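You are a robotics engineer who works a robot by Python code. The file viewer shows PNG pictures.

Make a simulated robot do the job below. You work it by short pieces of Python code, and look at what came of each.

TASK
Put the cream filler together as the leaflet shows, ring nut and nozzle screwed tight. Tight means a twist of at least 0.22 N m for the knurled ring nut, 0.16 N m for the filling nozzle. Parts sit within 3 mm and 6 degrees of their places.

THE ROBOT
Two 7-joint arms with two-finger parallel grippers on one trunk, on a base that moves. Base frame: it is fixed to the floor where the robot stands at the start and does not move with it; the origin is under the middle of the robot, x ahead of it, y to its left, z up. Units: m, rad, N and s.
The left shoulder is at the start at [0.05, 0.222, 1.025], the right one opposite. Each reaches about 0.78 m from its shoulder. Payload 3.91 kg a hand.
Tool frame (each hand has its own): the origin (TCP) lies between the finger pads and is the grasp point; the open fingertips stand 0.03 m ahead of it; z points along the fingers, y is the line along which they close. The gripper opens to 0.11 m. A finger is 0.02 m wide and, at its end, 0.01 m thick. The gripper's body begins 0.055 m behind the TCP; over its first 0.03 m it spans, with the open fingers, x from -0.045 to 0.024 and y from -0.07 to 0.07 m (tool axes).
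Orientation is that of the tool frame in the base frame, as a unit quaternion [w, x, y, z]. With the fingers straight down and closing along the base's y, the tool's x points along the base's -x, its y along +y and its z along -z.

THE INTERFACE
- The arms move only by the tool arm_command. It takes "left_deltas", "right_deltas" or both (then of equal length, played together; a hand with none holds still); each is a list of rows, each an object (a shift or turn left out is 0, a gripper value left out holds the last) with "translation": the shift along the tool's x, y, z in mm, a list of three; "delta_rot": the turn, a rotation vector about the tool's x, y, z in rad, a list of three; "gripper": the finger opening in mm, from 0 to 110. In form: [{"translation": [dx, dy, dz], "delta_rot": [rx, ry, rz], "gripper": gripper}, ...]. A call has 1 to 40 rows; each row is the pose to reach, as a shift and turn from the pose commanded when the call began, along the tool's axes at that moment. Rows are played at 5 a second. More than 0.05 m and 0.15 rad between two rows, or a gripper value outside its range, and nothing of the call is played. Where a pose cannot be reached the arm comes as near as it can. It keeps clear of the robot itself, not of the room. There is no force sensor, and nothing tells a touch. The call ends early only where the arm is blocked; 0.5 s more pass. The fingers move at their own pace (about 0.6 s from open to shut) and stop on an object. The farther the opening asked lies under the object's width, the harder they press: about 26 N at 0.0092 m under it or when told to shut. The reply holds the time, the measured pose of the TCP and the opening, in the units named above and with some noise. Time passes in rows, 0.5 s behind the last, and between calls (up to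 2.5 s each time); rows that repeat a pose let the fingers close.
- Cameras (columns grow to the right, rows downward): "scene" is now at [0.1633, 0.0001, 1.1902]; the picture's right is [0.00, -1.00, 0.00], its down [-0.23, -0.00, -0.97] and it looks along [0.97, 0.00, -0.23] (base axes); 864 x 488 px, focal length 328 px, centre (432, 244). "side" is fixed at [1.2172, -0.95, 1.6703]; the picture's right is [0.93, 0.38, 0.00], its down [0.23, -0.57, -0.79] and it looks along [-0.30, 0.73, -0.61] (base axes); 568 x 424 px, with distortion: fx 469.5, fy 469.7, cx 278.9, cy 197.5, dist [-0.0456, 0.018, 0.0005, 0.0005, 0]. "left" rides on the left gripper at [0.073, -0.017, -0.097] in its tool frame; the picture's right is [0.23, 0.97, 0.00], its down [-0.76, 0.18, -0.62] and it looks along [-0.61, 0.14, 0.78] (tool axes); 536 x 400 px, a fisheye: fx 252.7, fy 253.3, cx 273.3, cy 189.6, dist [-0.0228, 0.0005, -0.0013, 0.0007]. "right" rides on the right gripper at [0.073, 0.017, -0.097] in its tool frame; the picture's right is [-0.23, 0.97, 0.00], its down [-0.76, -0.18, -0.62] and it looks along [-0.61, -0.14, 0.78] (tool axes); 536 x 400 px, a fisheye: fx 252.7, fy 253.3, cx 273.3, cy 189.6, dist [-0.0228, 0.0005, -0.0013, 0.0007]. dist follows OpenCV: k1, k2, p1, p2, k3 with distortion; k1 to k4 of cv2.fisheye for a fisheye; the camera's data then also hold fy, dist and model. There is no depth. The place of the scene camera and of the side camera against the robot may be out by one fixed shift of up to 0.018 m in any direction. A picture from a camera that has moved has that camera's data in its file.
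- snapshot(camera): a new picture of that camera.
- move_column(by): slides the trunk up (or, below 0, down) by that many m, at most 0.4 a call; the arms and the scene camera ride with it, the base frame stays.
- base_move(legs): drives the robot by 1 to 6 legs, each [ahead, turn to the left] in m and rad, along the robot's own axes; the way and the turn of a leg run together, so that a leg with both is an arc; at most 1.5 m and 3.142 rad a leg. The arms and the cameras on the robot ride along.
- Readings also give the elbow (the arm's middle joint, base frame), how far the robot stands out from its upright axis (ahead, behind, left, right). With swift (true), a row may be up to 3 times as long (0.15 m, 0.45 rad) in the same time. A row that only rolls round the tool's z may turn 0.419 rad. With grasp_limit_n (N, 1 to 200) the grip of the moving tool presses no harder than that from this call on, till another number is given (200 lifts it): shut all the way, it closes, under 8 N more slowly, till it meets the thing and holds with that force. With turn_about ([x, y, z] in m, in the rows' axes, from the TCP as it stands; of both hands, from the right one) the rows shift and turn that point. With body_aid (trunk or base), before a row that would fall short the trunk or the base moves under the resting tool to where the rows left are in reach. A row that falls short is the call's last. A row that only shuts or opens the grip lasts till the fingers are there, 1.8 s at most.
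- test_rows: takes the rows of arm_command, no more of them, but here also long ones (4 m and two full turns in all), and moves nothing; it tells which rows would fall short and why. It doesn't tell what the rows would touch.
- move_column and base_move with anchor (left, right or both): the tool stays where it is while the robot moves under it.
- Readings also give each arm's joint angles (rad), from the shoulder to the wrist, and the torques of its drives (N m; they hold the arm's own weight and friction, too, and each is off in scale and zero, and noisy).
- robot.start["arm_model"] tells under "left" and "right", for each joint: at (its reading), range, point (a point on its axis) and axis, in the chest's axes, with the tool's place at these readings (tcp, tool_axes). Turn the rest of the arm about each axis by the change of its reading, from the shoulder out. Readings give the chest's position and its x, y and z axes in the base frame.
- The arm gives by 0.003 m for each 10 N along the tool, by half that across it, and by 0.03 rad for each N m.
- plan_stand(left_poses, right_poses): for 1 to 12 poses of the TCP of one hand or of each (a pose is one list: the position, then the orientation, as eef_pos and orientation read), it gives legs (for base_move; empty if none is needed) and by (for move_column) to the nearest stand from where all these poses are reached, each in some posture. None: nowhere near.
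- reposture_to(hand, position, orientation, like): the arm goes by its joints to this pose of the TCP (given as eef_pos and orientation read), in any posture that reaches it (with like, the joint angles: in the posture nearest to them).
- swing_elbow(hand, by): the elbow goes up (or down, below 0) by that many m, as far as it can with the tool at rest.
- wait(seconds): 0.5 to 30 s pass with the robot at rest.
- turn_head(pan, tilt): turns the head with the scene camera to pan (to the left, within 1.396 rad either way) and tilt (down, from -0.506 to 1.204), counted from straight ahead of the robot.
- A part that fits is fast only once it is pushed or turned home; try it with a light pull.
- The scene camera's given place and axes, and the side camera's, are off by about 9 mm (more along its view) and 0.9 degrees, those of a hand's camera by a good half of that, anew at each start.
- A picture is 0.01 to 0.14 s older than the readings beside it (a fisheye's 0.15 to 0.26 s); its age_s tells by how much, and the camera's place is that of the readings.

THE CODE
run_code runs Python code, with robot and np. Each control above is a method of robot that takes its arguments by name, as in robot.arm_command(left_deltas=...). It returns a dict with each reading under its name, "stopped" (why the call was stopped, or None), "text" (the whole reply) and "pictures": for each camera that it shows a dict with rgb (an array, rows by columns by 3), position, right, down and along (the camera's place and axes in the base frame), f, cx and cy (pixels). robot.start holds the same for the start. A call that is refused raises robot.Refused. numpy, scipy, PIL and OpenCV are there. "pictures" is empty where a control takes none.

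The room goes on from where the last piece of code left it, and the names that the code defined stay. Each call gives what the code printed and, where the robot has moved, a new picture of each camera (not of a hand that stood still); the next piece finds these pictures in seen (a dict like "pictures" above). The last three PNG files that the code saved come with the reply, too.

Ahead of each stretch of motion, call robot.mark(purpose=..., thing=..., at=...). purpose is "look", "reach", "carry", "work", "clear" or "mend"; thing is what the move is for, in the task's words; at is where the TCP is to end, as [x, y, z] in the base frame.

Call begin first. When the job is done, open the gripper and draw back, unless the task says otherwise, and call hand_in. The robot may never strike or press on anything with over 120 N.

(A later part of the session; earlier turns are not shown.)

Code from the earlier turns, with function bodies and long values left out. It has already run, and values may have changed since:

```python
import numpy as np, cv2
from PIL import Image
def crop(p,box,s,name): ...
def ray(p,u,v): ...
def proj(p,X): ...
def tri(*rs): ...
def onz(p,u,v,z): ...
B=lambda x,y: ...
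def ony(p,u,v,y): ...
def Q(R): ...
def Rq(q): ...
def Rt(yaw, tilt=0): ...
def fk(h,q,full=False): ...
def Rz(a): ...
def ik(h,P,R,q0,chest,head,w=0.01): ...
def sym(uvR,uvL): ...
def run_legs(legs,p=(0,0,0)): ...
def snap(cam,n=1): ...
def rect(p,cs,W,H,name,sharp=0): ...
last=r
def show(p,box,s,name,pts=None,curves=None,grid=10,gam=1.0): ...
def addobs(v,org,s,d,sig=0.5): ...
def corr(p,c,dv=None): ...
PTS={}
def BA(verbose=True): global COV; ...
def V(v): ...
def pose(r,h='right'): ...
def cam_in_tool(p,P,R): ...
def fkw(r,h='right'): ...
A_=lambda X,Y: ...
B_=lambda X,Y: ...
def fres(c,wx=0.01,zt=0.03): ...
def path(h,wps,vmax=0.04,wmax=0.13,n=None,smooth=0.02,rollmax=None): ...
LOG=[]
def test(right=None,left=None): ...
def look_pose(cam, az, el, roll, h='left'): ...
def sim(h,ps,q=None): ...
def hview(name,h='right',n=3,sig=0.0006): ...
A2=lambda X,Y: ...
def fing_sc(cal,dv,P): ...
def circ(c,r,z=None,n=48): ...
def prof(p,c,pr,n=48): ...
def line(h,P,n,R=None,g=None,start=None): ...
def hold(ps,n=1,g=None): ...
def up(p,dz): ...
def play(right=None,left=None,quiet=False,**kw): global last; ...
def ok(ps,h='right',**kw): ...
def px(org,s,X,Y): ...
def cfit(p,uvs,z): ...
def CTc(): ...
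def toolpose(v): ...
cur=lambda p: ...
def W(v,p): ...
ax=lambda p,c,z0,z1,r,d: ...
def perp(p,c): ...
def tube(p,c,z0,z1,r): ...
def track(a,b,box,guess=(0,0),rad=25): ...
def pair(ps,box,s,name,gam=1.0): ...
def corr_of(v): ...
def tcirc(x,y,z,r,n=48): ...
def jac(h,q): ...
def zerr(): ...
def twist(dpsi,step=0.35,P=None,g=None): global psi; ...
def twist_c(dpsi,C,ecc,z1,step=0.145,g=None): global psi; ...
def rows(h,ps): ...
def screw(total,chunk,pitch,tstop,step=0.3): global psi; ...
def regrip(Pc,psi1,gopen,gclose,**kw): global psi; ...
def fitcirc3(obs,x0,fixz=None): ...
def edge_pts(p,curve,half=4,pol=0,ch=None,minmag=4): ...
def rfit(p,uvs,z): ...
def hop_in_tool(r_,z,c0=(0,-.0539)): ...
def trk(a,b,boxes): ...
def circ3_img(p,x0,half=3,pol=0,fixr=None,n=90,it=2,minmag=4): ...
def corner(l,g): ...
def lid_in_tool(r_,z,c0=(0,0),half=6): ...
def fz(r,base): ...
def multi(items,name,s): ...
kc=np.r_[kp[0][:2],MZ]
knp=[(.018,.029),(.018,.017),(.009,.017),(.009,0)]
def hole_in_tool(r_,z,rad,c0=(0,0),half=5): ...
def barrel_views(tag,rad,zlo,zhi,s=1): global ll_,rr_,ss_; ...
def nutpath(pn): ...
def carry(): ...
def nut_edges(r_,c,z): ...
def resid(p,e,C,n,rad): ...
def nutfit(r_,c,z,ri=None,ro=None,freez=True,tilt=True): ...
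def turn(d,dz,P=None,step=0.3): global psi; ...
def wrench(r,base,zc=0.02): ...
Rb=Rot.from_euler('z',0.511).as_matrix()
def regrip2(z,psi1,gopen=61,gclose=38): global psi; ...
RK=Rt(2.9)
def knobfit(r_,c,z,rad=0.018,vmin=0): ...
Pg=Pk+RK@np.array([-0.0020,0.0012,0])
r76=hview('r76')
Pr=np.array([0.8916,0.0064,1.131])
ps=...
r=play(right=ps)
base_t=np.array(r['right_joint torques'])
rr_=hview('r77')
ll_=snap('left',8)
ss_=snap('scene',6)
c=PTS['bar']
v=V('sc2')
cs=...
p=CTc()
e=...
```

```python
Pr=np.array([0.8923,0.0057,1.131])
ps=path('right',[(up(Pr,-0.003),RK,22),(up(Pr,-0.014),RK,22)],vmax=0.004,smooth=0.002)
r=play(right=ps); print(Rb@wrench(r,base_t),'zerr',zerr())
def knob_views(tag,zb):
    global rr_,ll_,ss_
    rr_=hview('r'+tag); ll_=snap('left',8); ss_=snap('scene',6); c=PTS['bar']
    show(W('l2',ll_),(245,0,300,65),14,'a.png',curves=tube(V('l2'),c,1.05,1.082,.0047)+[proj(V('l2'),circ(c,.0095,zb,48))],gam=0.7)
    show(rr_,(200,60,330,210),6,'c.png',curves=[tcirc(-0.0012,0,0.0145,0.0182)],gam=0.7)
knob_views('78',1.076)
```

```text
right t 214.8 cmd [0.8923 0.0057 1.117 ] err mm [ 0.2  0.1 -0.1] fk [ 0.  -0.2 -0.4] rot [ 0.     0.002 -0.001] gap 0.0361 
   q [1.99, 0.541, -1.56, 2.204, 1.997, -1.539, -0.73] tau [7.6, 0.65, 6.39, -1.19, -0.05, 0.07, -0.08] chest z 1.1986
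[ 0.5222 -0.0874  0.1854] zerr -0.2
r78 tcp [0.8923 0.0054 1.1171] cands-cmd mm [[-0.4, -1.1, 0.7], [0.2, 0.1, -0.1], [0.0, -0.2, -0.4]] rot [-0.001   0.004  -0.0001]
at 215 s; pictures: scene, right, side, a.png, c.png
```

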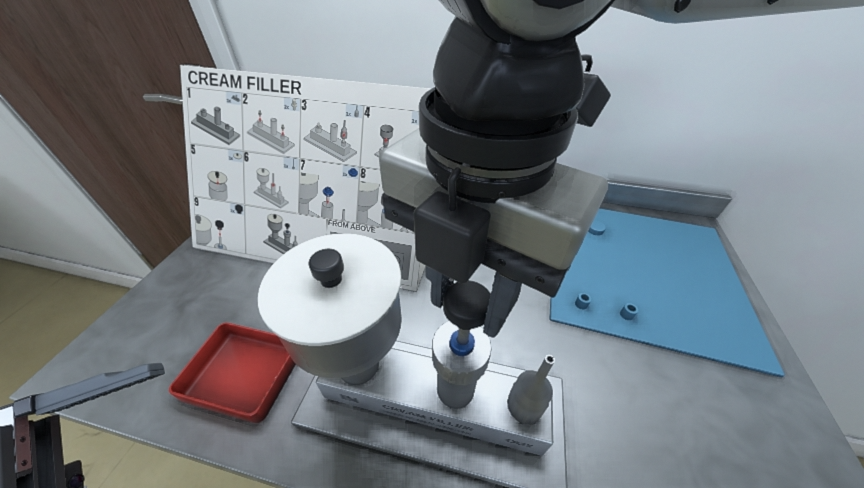

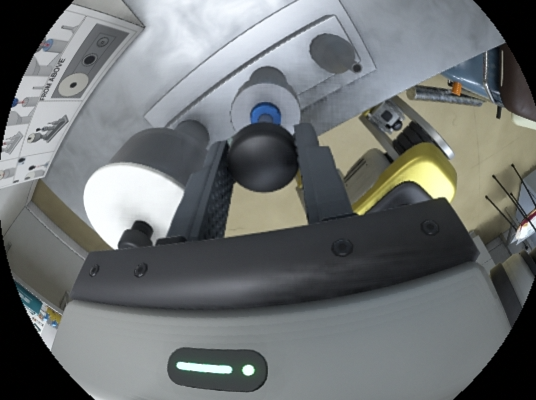

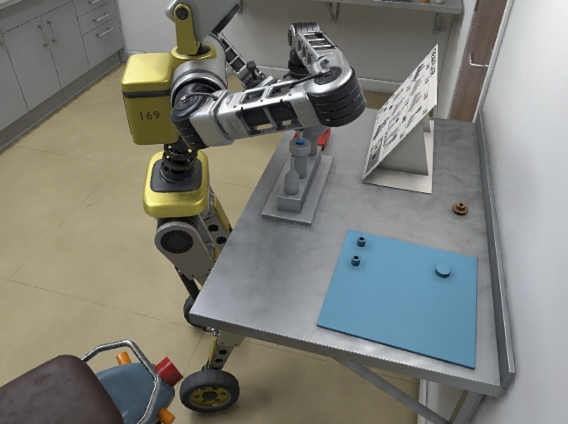

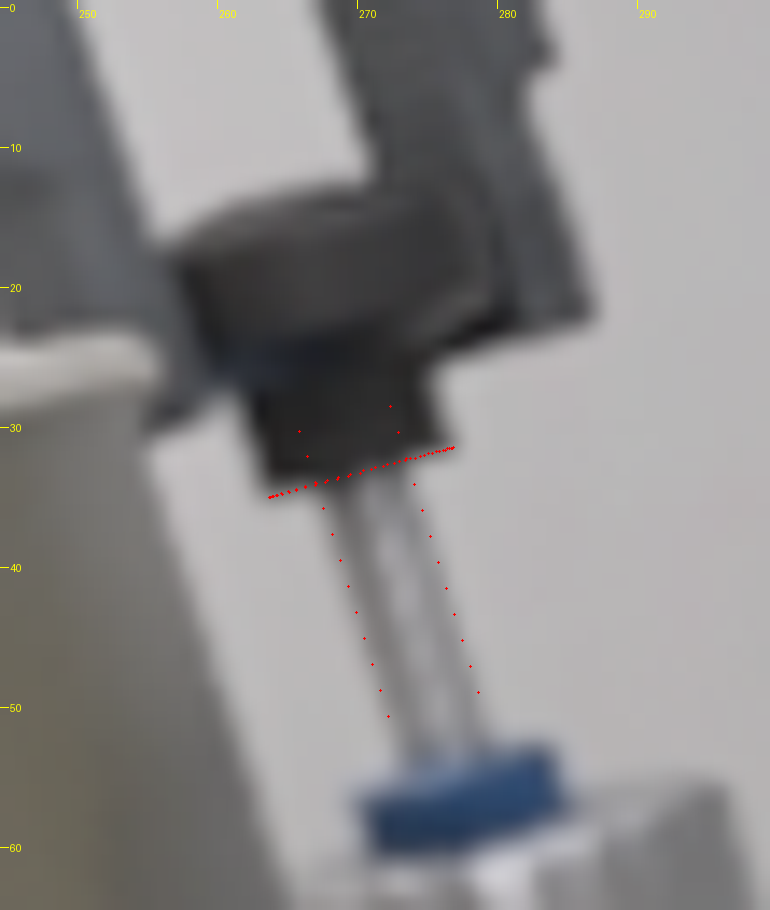

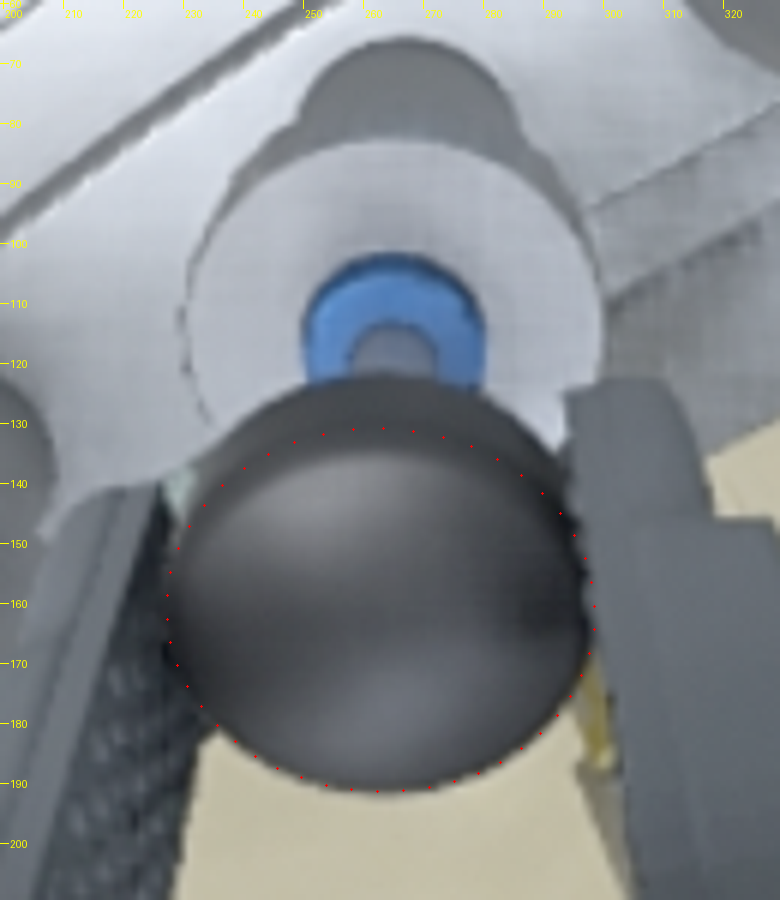

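```python
base_t=(base_t+np.array(last['right_joint torques']))/2
robot.mark(purpose='work',thing='black knob',at=[0.8923,0.0057,1.103])
for z in (1.107,1.101):
    ps=path('right',[(np.r_[Pr[:2],z],RK,22)],vmax=0.004)
    r=play(right=ps); F=Rb@wrench(r,base_t); print(F,'zerr',zerr())
    if F[2]>7: break
knob_views('79',pose(r)[0][2]-0.041)
```

```text
right t 216.0 cmd [0.8923 0.0057 1.107 ] err mm [-1.2  0.3  7.3] fk [-0.  -0.3  5.8] rot [ 0.     0.    -0.003] gap 0.0361 
   q [1.981, 0.539, -1.566, 2.208, 1.983, -1.536, -0.726] tau [4.37, -1.22, 1.86, -0.32, -0.27, 0.34, -0.03] chest z 1.1988
[-0.1696 -1.9455 17.3947] zerr 6.6
r79 tcp [0.8918 0.0056 1.1135] cands-cmd mm [[-0.4, -0.2, 6.4], [-1.2, 0.3, 7.3], [-0.0, -0.3, 5.8]] rot [ 0.0023 -0.0001 -0.002 ]
at 216 s; pictures: scene, right, side, a.png, c.png
```

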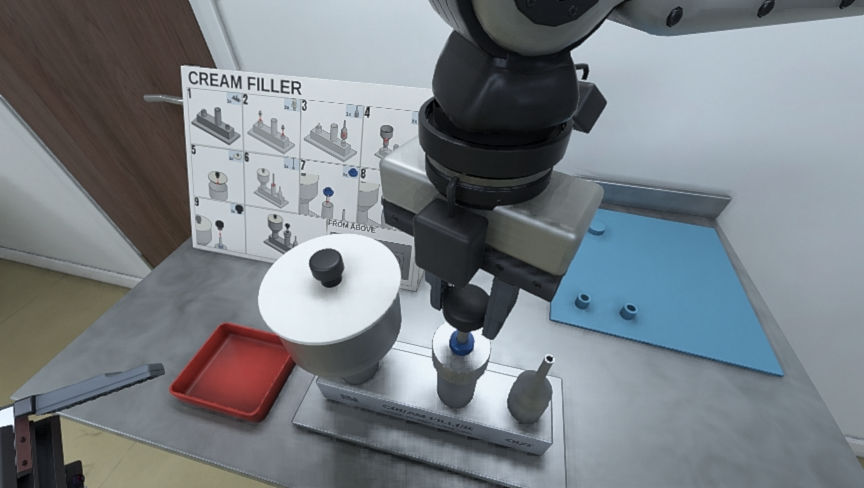

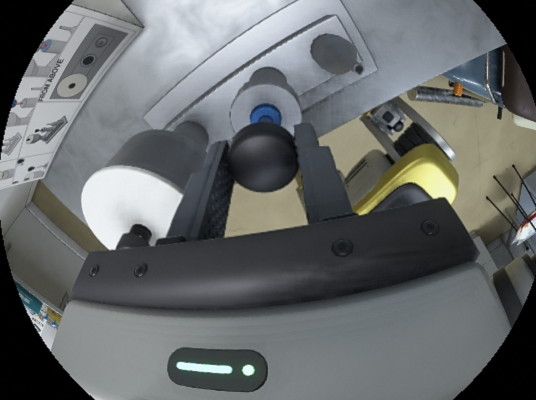

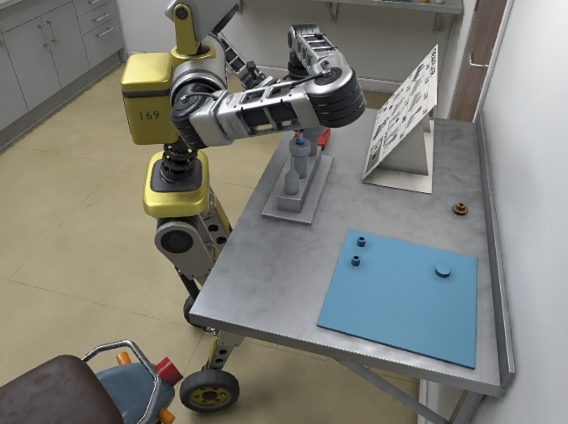

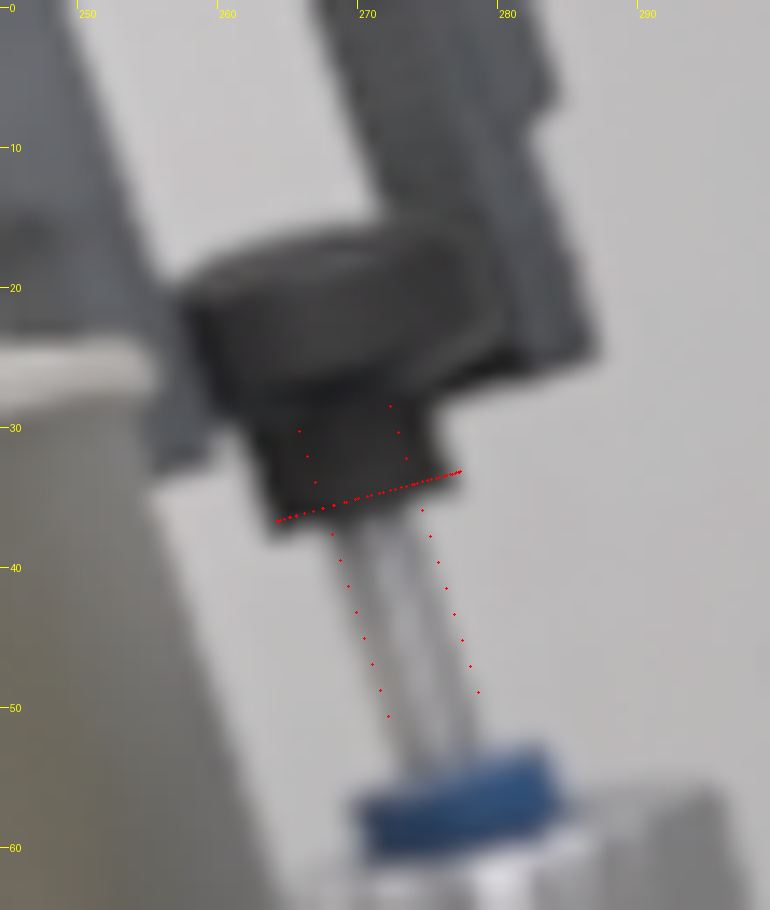

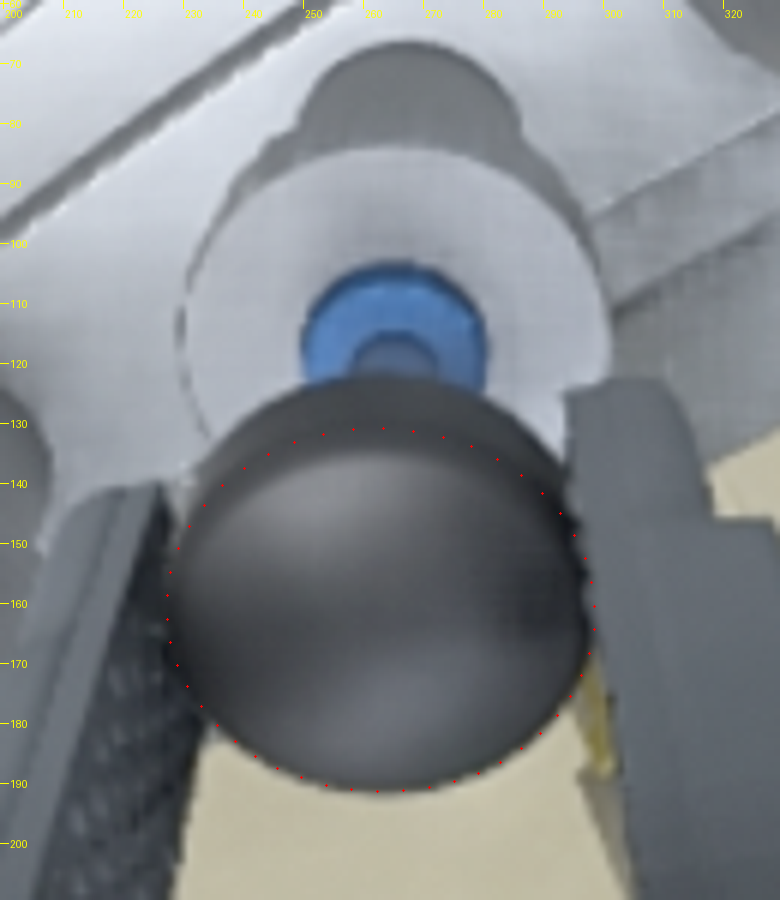

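```python
l79=ll_; r79=rr_
ps=path('right',[(np.r_[0.8922,0.0056,1.1025],RK,22)],vmax=0.003)
r=play(right=ps); F=Rb@wrench(r,base_t); print(F,'zerr',zerr())
knob_views('80',1.072)
a=W('l2',l79)['rgb'][5:65,250:295]; b=W('l2',ll_)['rgb'][5:65,250:295]
Image.fromarray(np.hstack([a,b])).resize((90*13,60*13),Image.BICUBIC).save('b.png')
```

```text
right t 216.9 cmd [0.8922 0.0056 1.1025] err mm [-1.3  0.8 11.7] fk [-0.7 -0.2 10.7] rot [ 0.002 -0.002 -0.003] gap 0.0361 
   q [1.979, 0.538, -1.564, 2.208, 1.979, -1.536, -0.724] tau [3.17, -1.24, -0.63, 0.97, -0.29, 0.65, -0.03] chest z 1.199
[ 0.2912 -2.9076 26.5101] zerr 11.2
r80 tcp [0.8915 0.0058 1.1136] cands-cmd mm [[-0.1, -0.2, 11.0], [-1.3, 0.8, 11.7], [-0.7, -0.2, 10.7]] rot [ 0.0002  0.     -0.0024]
at 217 s; pictures: scene, side, a.png, c.png, b.png
```

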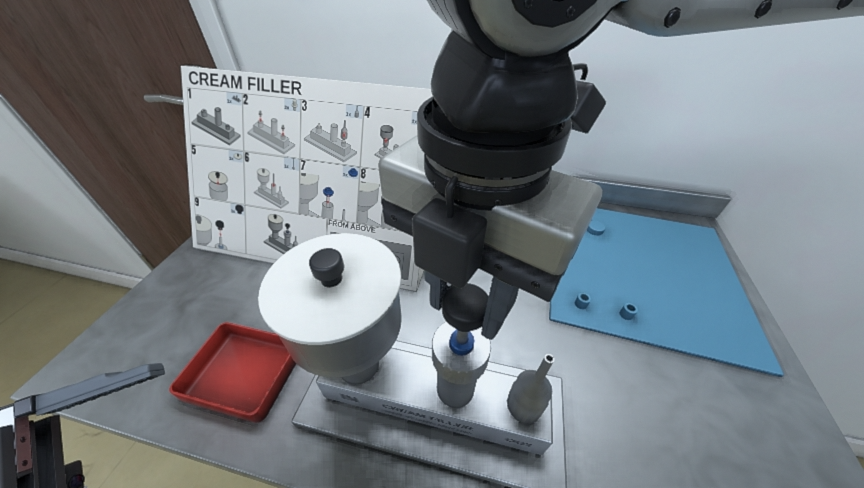

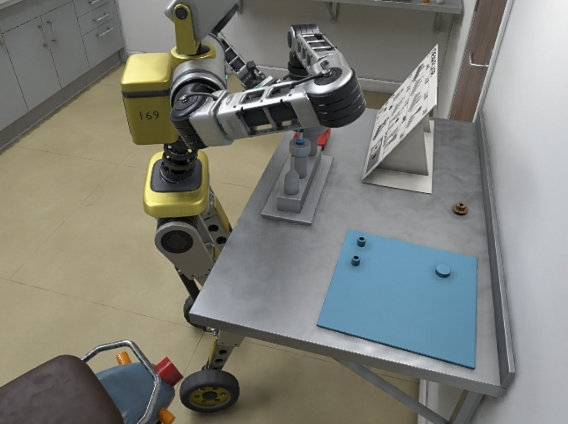

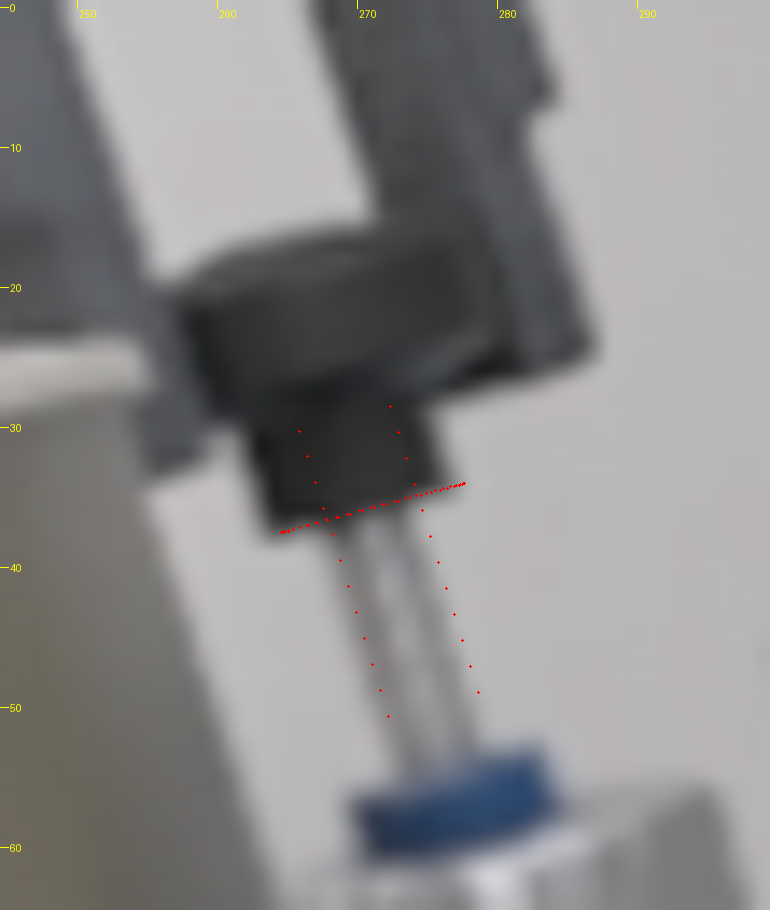

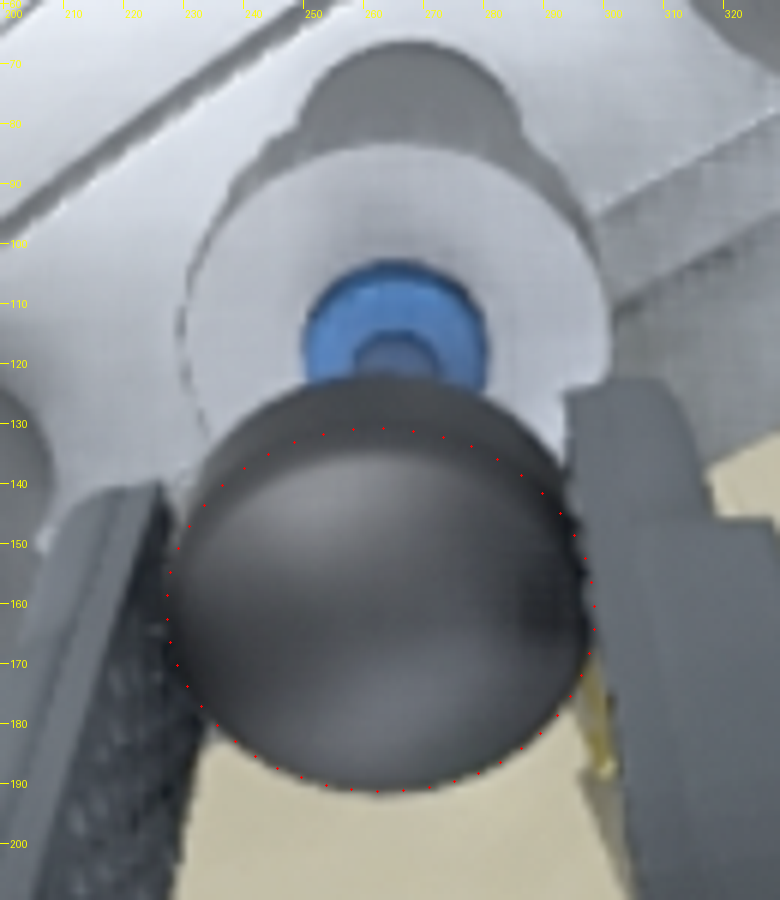

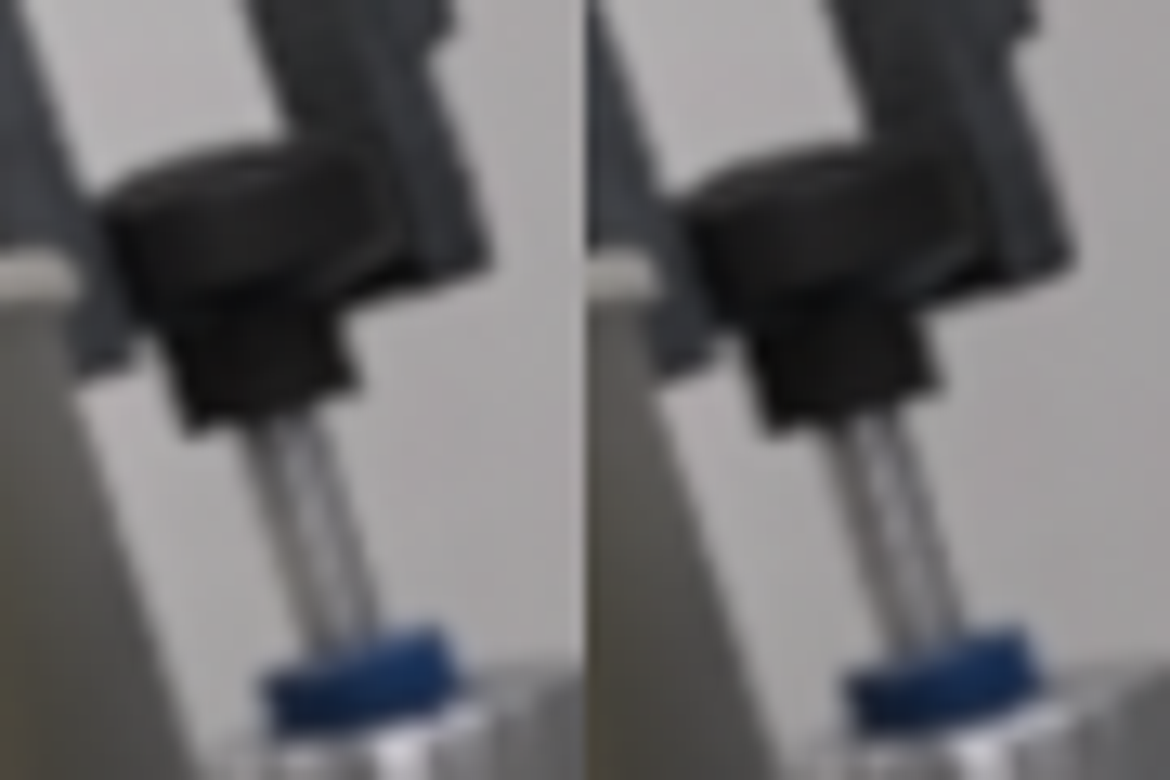

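```python
robot.mark(purpose='work',thing='black knob',at=[0.8922,0.0056,1.117])
ps=path('right',[(np.r_[0.8922,0.0056,1.1165],RK,22)],vmax=0.005)
r=play(right=ps); F=Rb@wrench(r,base_t); print(F,'zerr',zerr())
knob_views('81',pose(r)[0][2]-0.0415)
```

```text
right t 218.2 cmd [0.8922 0.0056 1.1165] err mm [-0.1  0.5  0.4] fk [-0.2  0.4  1.1] rot [ 0.     0.002 -0.001] gap 0.0361 
   q [1.984, 0.539, -1.553, 2.204, 1.993, -1.545, -0.726] tau [8.12, 0.8, 6.92, -1.84, 0.09, -0.11, -0.12] chest z 1.1995
[ 0.1642  0.8412 -3.0596] zerr 0.8
r81 tcp [0.8923 0.0055 1.1171] cands-cmd mm [[0.6, -1.2, 0.8], [-0.1, 0.5, 0.4], [-0.2, 0.4, 1.1]] rot [ 0.0007  0.0019 -0.0004]
at 218 s; pictures: scene, right, side, a.png, c.png
```

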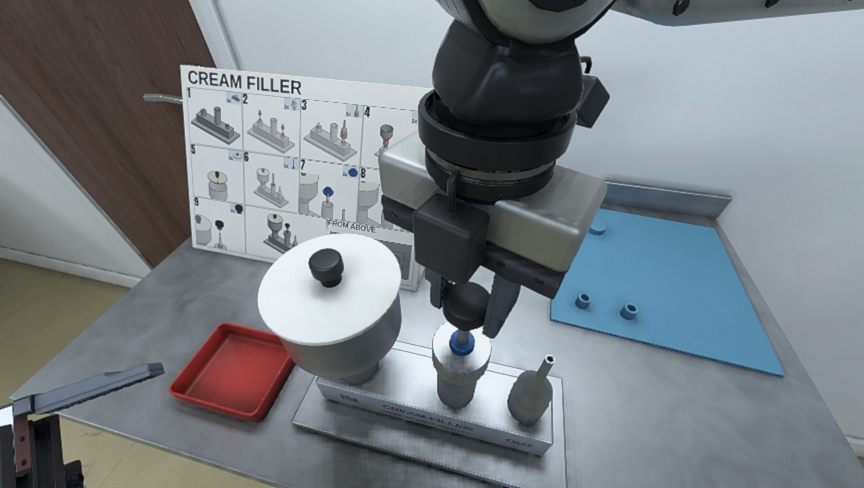

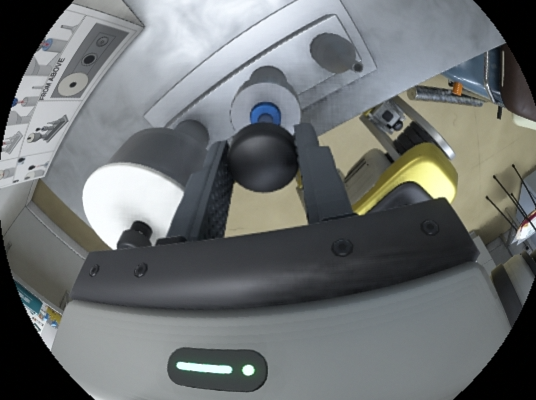

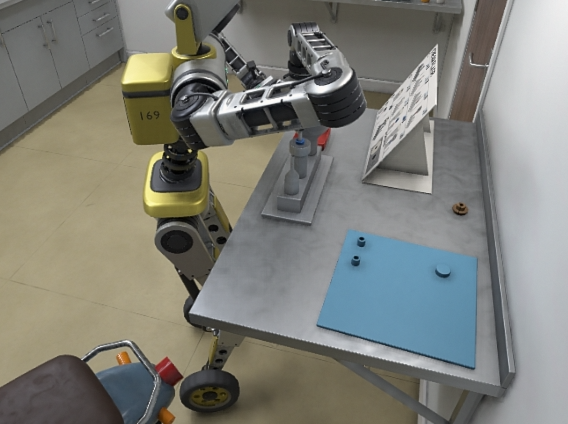

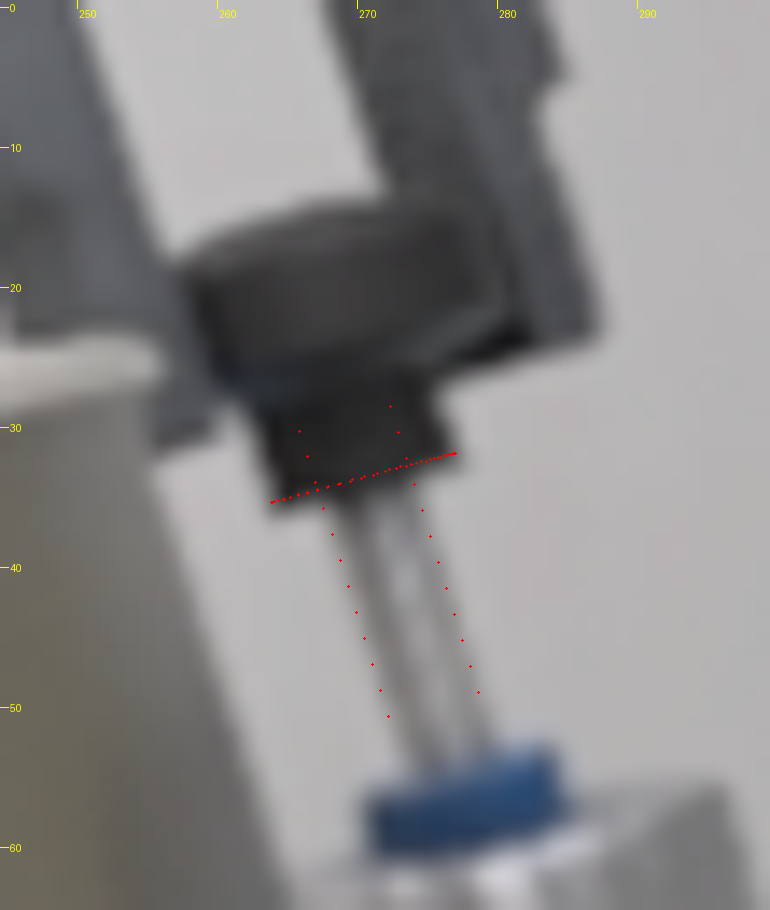

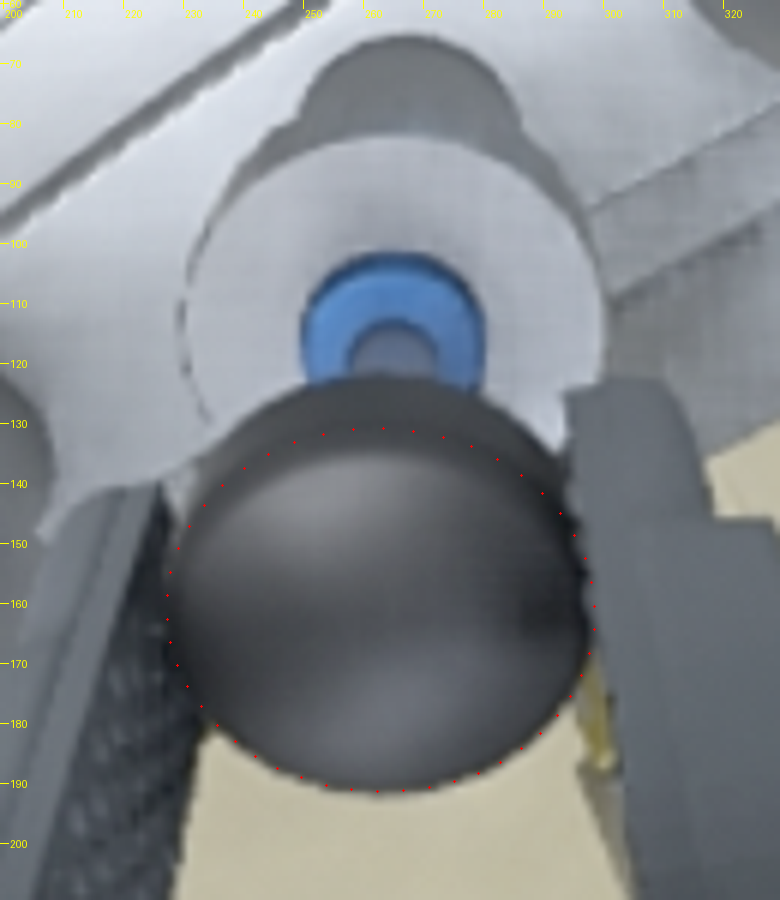

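```python
robot.mark(purpose='work',thing='black knob',at=[0.8922,0.0056,1.127])
ps=path('right',[(np.r_[0.8922,0.0056,1.127],RK,22)],vmax=0.005)
r=play(right=ps); F=Rb@wrench(r,base_t); print(F,'zerr',zerr())
knob_views('82',pose(r)[0][2]-0.0415)
```

```text
right t 219.3 cmd [0.8922 0.0056 1.127 ] err mm [-0.4  1.4  1. ] fk [-0.3  0.1  1.4] rot [ 0.     0.002 -0.001] gap 0.0361 
   q [2.0, 0.539, -1.532, 2.189, 2.021, -1.566, -0.733] tau [8.25, 0.1, 6.7, -1.81, 0.01, -0.07, -0.07] chest z 1.1996
[ 0.1186  0.4131 -2.1707] zerr 1.2
r82 tcp [0.892  0.0057 1.1279] cands-cmd mm [[0.0, -1.2, 1.1], [-0.4, 1.4, 1.0], [-0.3, 0.1, 1.4]] rot [0.0002 0.0037 0.0002]
at 219 s; pictures: scene, right, side, a.png, c.png
```

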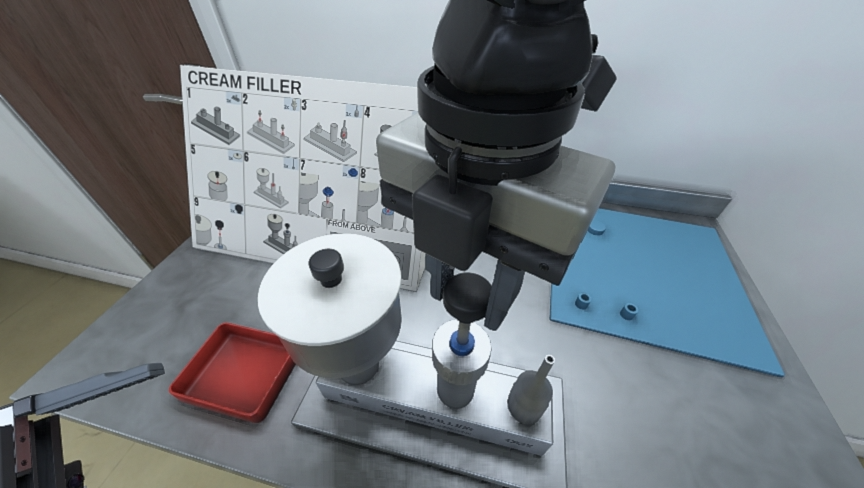

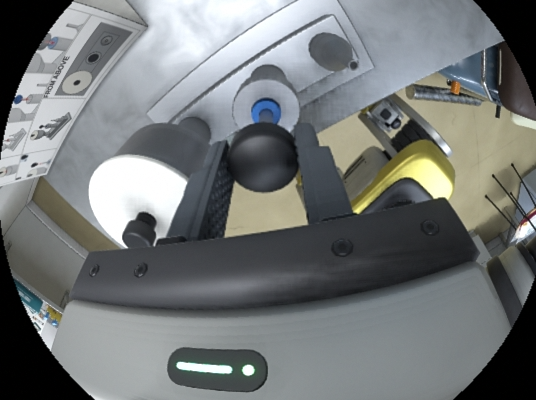

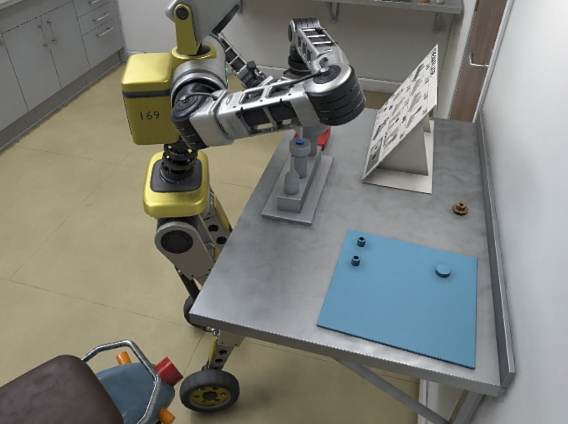

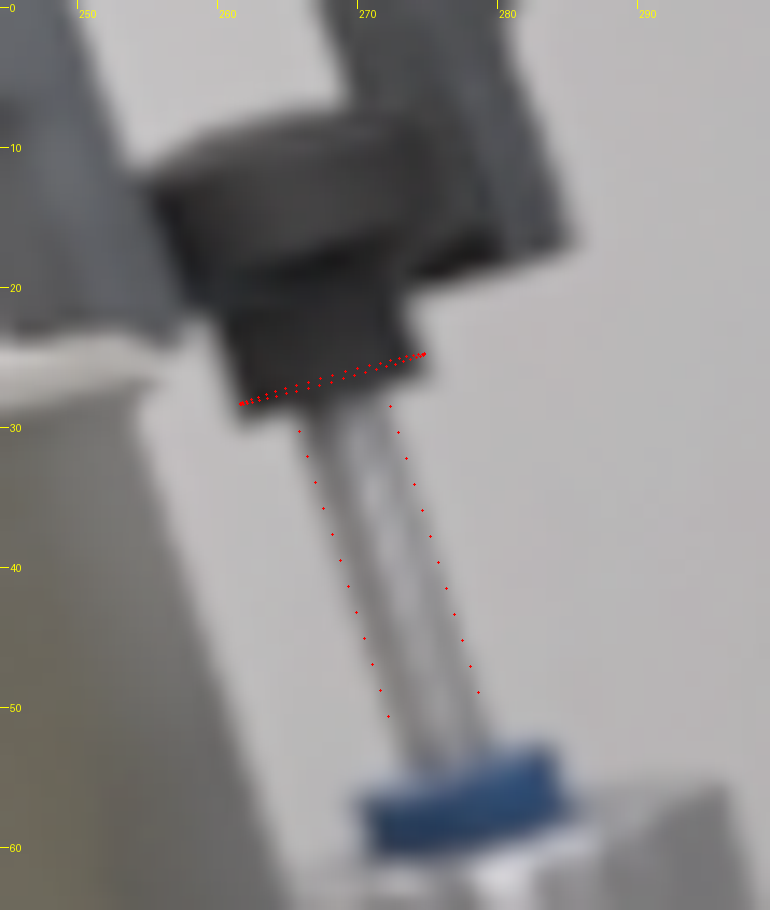

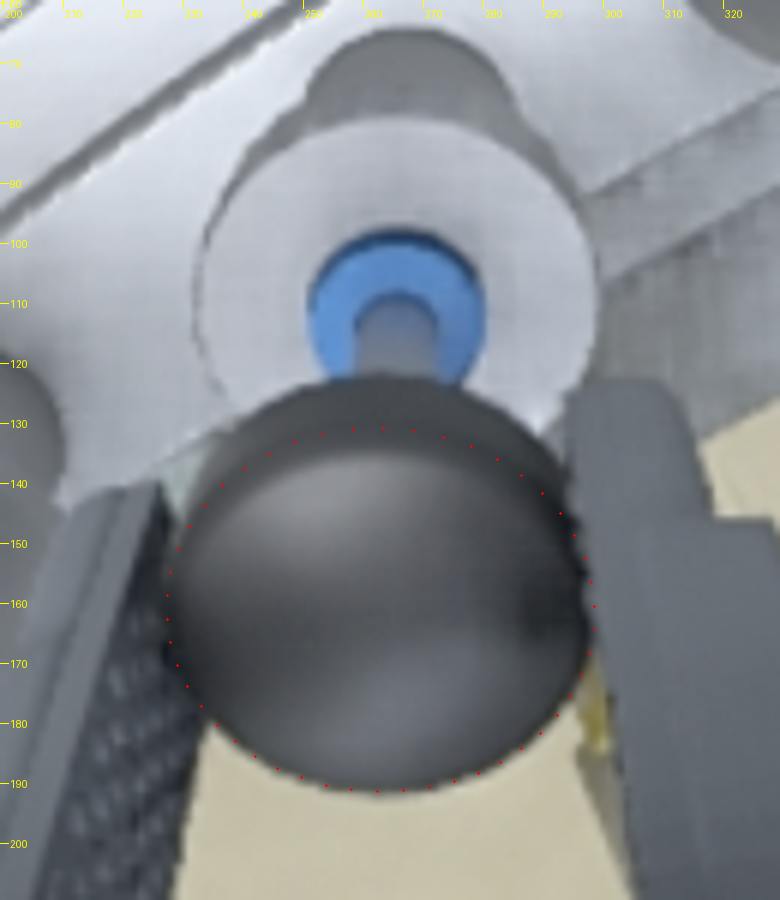

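```python
l82=snap('left',16)
b=W('l2',l82)['rgb'][15:45,256:284]
Image.fromarray(b).resize((28*28,30*28),Image.BICUBIC).save('b.png')
print(W('l2',l82)['rgb'][24:34,263:275].mean(2).round().astype(int))
print(proj(V('l2'),np.array([np.r_[PTS['bar'][:2],z] for z in (1.080,1.082,1.084,1.086)])))
s82=snap('scene',8)
show(W('sc2',s82),(440,290,495,355),13,'a.png',gam=0.7)
```

```text
[[ 20  20  21  22  23  24  26  26  26  25  27  63]
 [ 21  21  22  23  25  27  28  29  28  26  23  49]
 [ 20  22  23  24  26  28  29  28  29  29  35  58]
 [ 19  21  23  24  26  29  31  33  40  59  85 109]
 [ 18  22  29  26  26  36  48  56  69 100 138 157]
 [ 54  70  74  55  39  49  68  82  91 110 148 165]
 [121 137 131  91  57  60  81 102 104 105 141 162]
 [163 168 156 109  69  69  92 116 111 105 130 155]
 [169 170 162 124  86  76  95 118 115 112 122 148]
 [167 168 165 141 107  84  92 114 126 121 117 141]]
[[269.532   30.6748]
 [269.1303  29.4052]
 [268.7279  28.1367]
 [268.3249  26.8695]]
at 219 s; pictures: b.png, a.png
```

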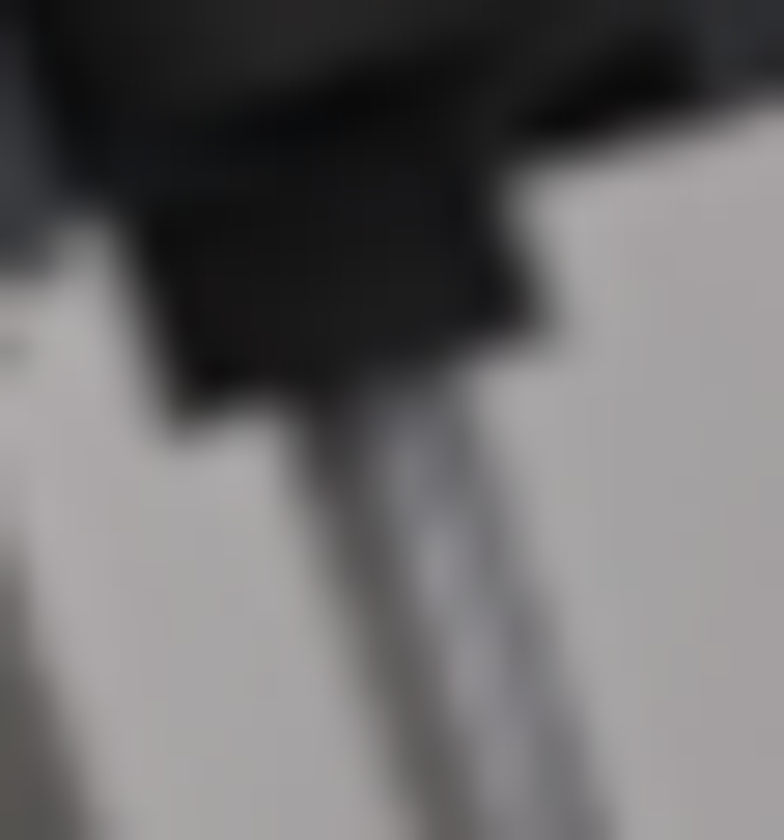

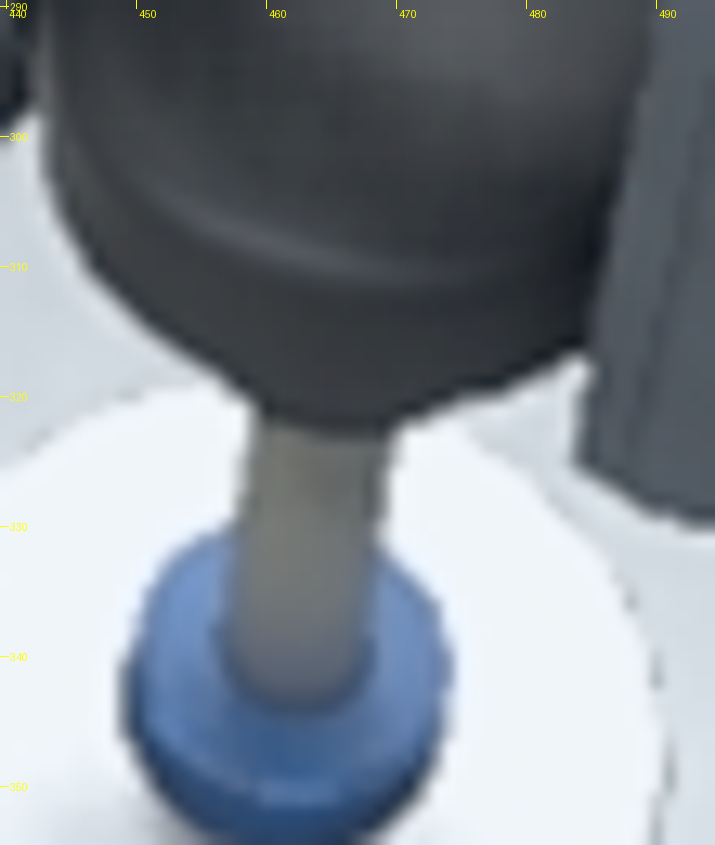

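```python
r=robot.wait(seconds=0.5); last=r
l83=snap('left',16); print(l83.get('age_s'), pose(r)[0], Rb@wrench(r,base_t))
b=W('l2',l83)['rgb'][15:45,256:284]
Image.fromarray(b).resize((28*28,30*28),Image.BICUBIC).save('b.png')
print(W('l2',l83)['rgb'][24:34,263:275].mean(2).round().astype(int))
```

```text
0.226 [0.8919 0.0071 1.1279] [ 0.257   0.0849 -0.8072]
[[ 22  23  24  25  27  29  29  29  28  25  27  63]
 [ 23  24  25  27  28  30  30  27  27  35  53  81]
 [ 22  24  26  27  28  34  39  35  45  83 117 145]
 [ 27  34  36  32  34  52  68  65  80 132 160 169]
 [ 74  86  72  49  48  75  95  88  92 129 160 169]
 [137 144 117  77  61  80 100 102 101 117 151 167]
 [168 168 145 104  75  80 100 114 111 110 145 166]
 [170 170 157 117  83  81 104 129 120 111 138 161]
 [168 171 163 127  92  86 107 134 126 116 127 152]
 [168 170 166 141 108  91 102 126 133 125 120 144]]
at 220 s; pictures: scene, side, b.png
```

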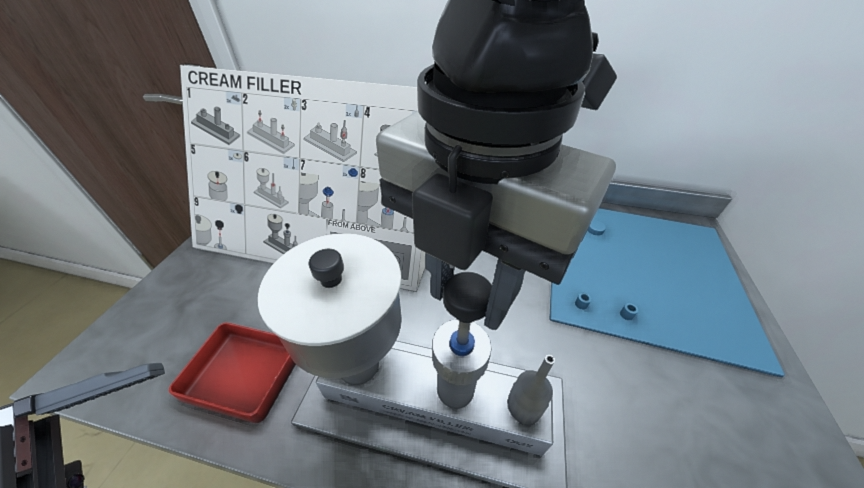

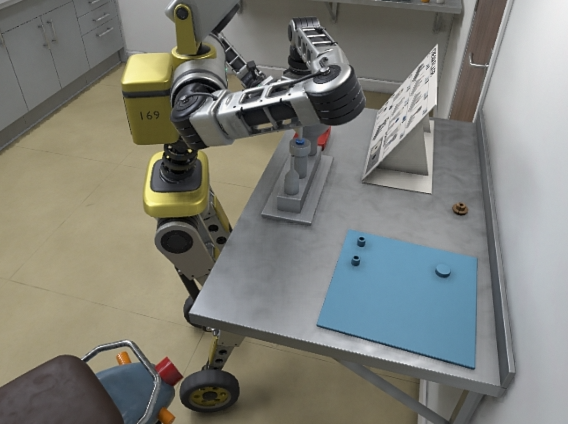

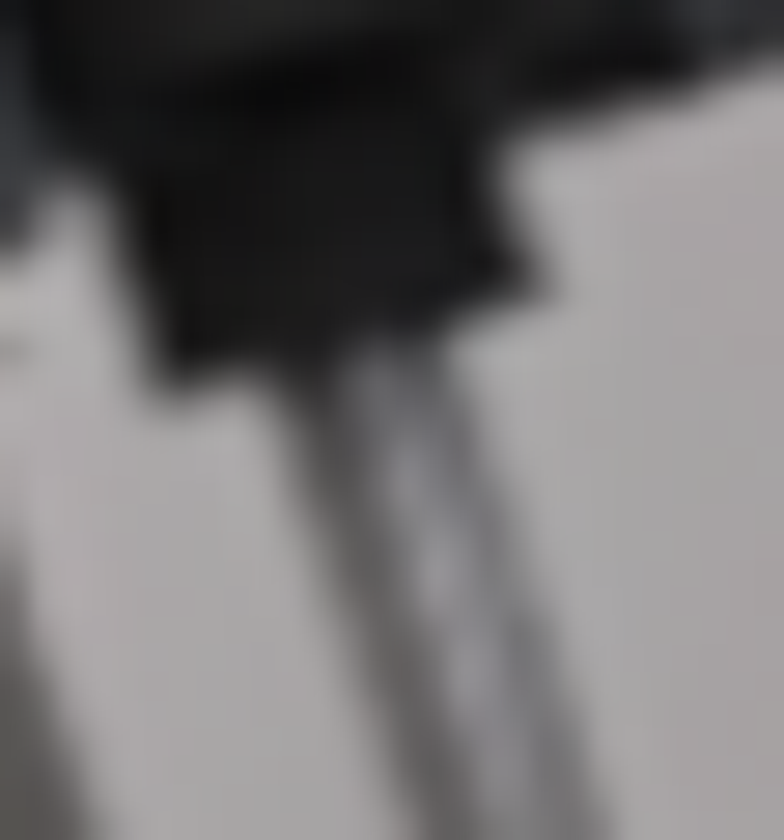

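```python
robot.mark(purpose='work',thing='black knob and piston',at=[0.8922,0.0056,1.111])
ps=path('right',[(np.r_[0.8922,0.0056,1.110],RK,22)],vmax=0.006)
r=play(right=ps); F=Rb@wrench(r,base_t); print(F,'zerr',zerr())
knob_views('84',1.0715)
for i,(h,P,R,q) in enumerate(LOG):
    if h=='right' and abs(P[0]-0.878)<.01 and abs(P[1]-0.12)<.01:
        print(i,q['time_s'],P,'yaw %.2f'%(np.arctan2(-R[1,0],-R[0,0])%(2*np.pi)),'z',q['right_eef_pos'][2],'gap',q['right_finger_gap'],q['right_joint torques'])
```

```text
right t 221.1 cmd [0.8922 0.0056 1.11  ] err mm [ 0.8 -0.3  3.1] fk [-0.   0.3  4.2] rot [ 0.002  0.002 -0.003] gap 0.0361 
   q [1.97, 0.541, -1.553, 2.21, 1.977, -1.543, -0.723] tau [5.75, -0.84, 3.82, -0.91, -0.13, 0.06, -0.01] chest z 1.1998
[-0.1783 -0.5918  9.5433] zerr 3.7
r84 tcp [0.8925 0.0053 1.1135] cands-cmd mm [[0.2, -1.1, 3.2], [0.8, -0.3, 3.1], [-0.0, 0.3, 4.2]] rot [ 0.0021  0.0015 -0.0007]
4 20.8 [0.8813 0.1202 1.04  ] yaw 0.95 z 1.0398 gap 0.0115 [8.73, 1.81, 7.25, -1.29, -0.01, 0.01, -0.09]
5 21.7 [0.8776 0.1215 1.022 ] yaw 0.95 z 1.0223 gap 0.0115 [9.25, 2.16, 7.1, -0.56, -0.07, 0.12, 0.0]
6 23.1 [0.8776 0.1215 1.001 ] yaw 0.95 z 1.0054 gap 0.0115 [6.41, 0.96, 4.41, -0.34, -0.02, 0.48, -0.11]
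7 23.8 [0.8776 0.1215 1.004 ] yaw 0.95 z 1.0042 gap 0.0297 [8.86, 1.87, 6.97, -0.68, -0.03, 0.09, -0.07]
67 122.4 [0.8778 0.1196 1.145 ] yaw 2.90 z 1.1448 gap 0.0245 [9.36, 1.63, 7.79, -1.14, 0.01, 0.05, -0.02]
68 123.8 [0.8778 0.1196 1.122 ] yaw 2.90 z 1.1253 gap 0.0245 [7.57, 1.55, 6.08, -0.56, -0.06, 0.15, -0.13]
69 124.4 [0.8778 0.1196 1.125 ] yaw 2.90 z 1.1259 gap 0.0416 [9.45, 1.2, 7.54, -1.28, 0.03, -0.09, -0.1]
at 221 s; pictures: scene, right, side, a.png, c.png
```

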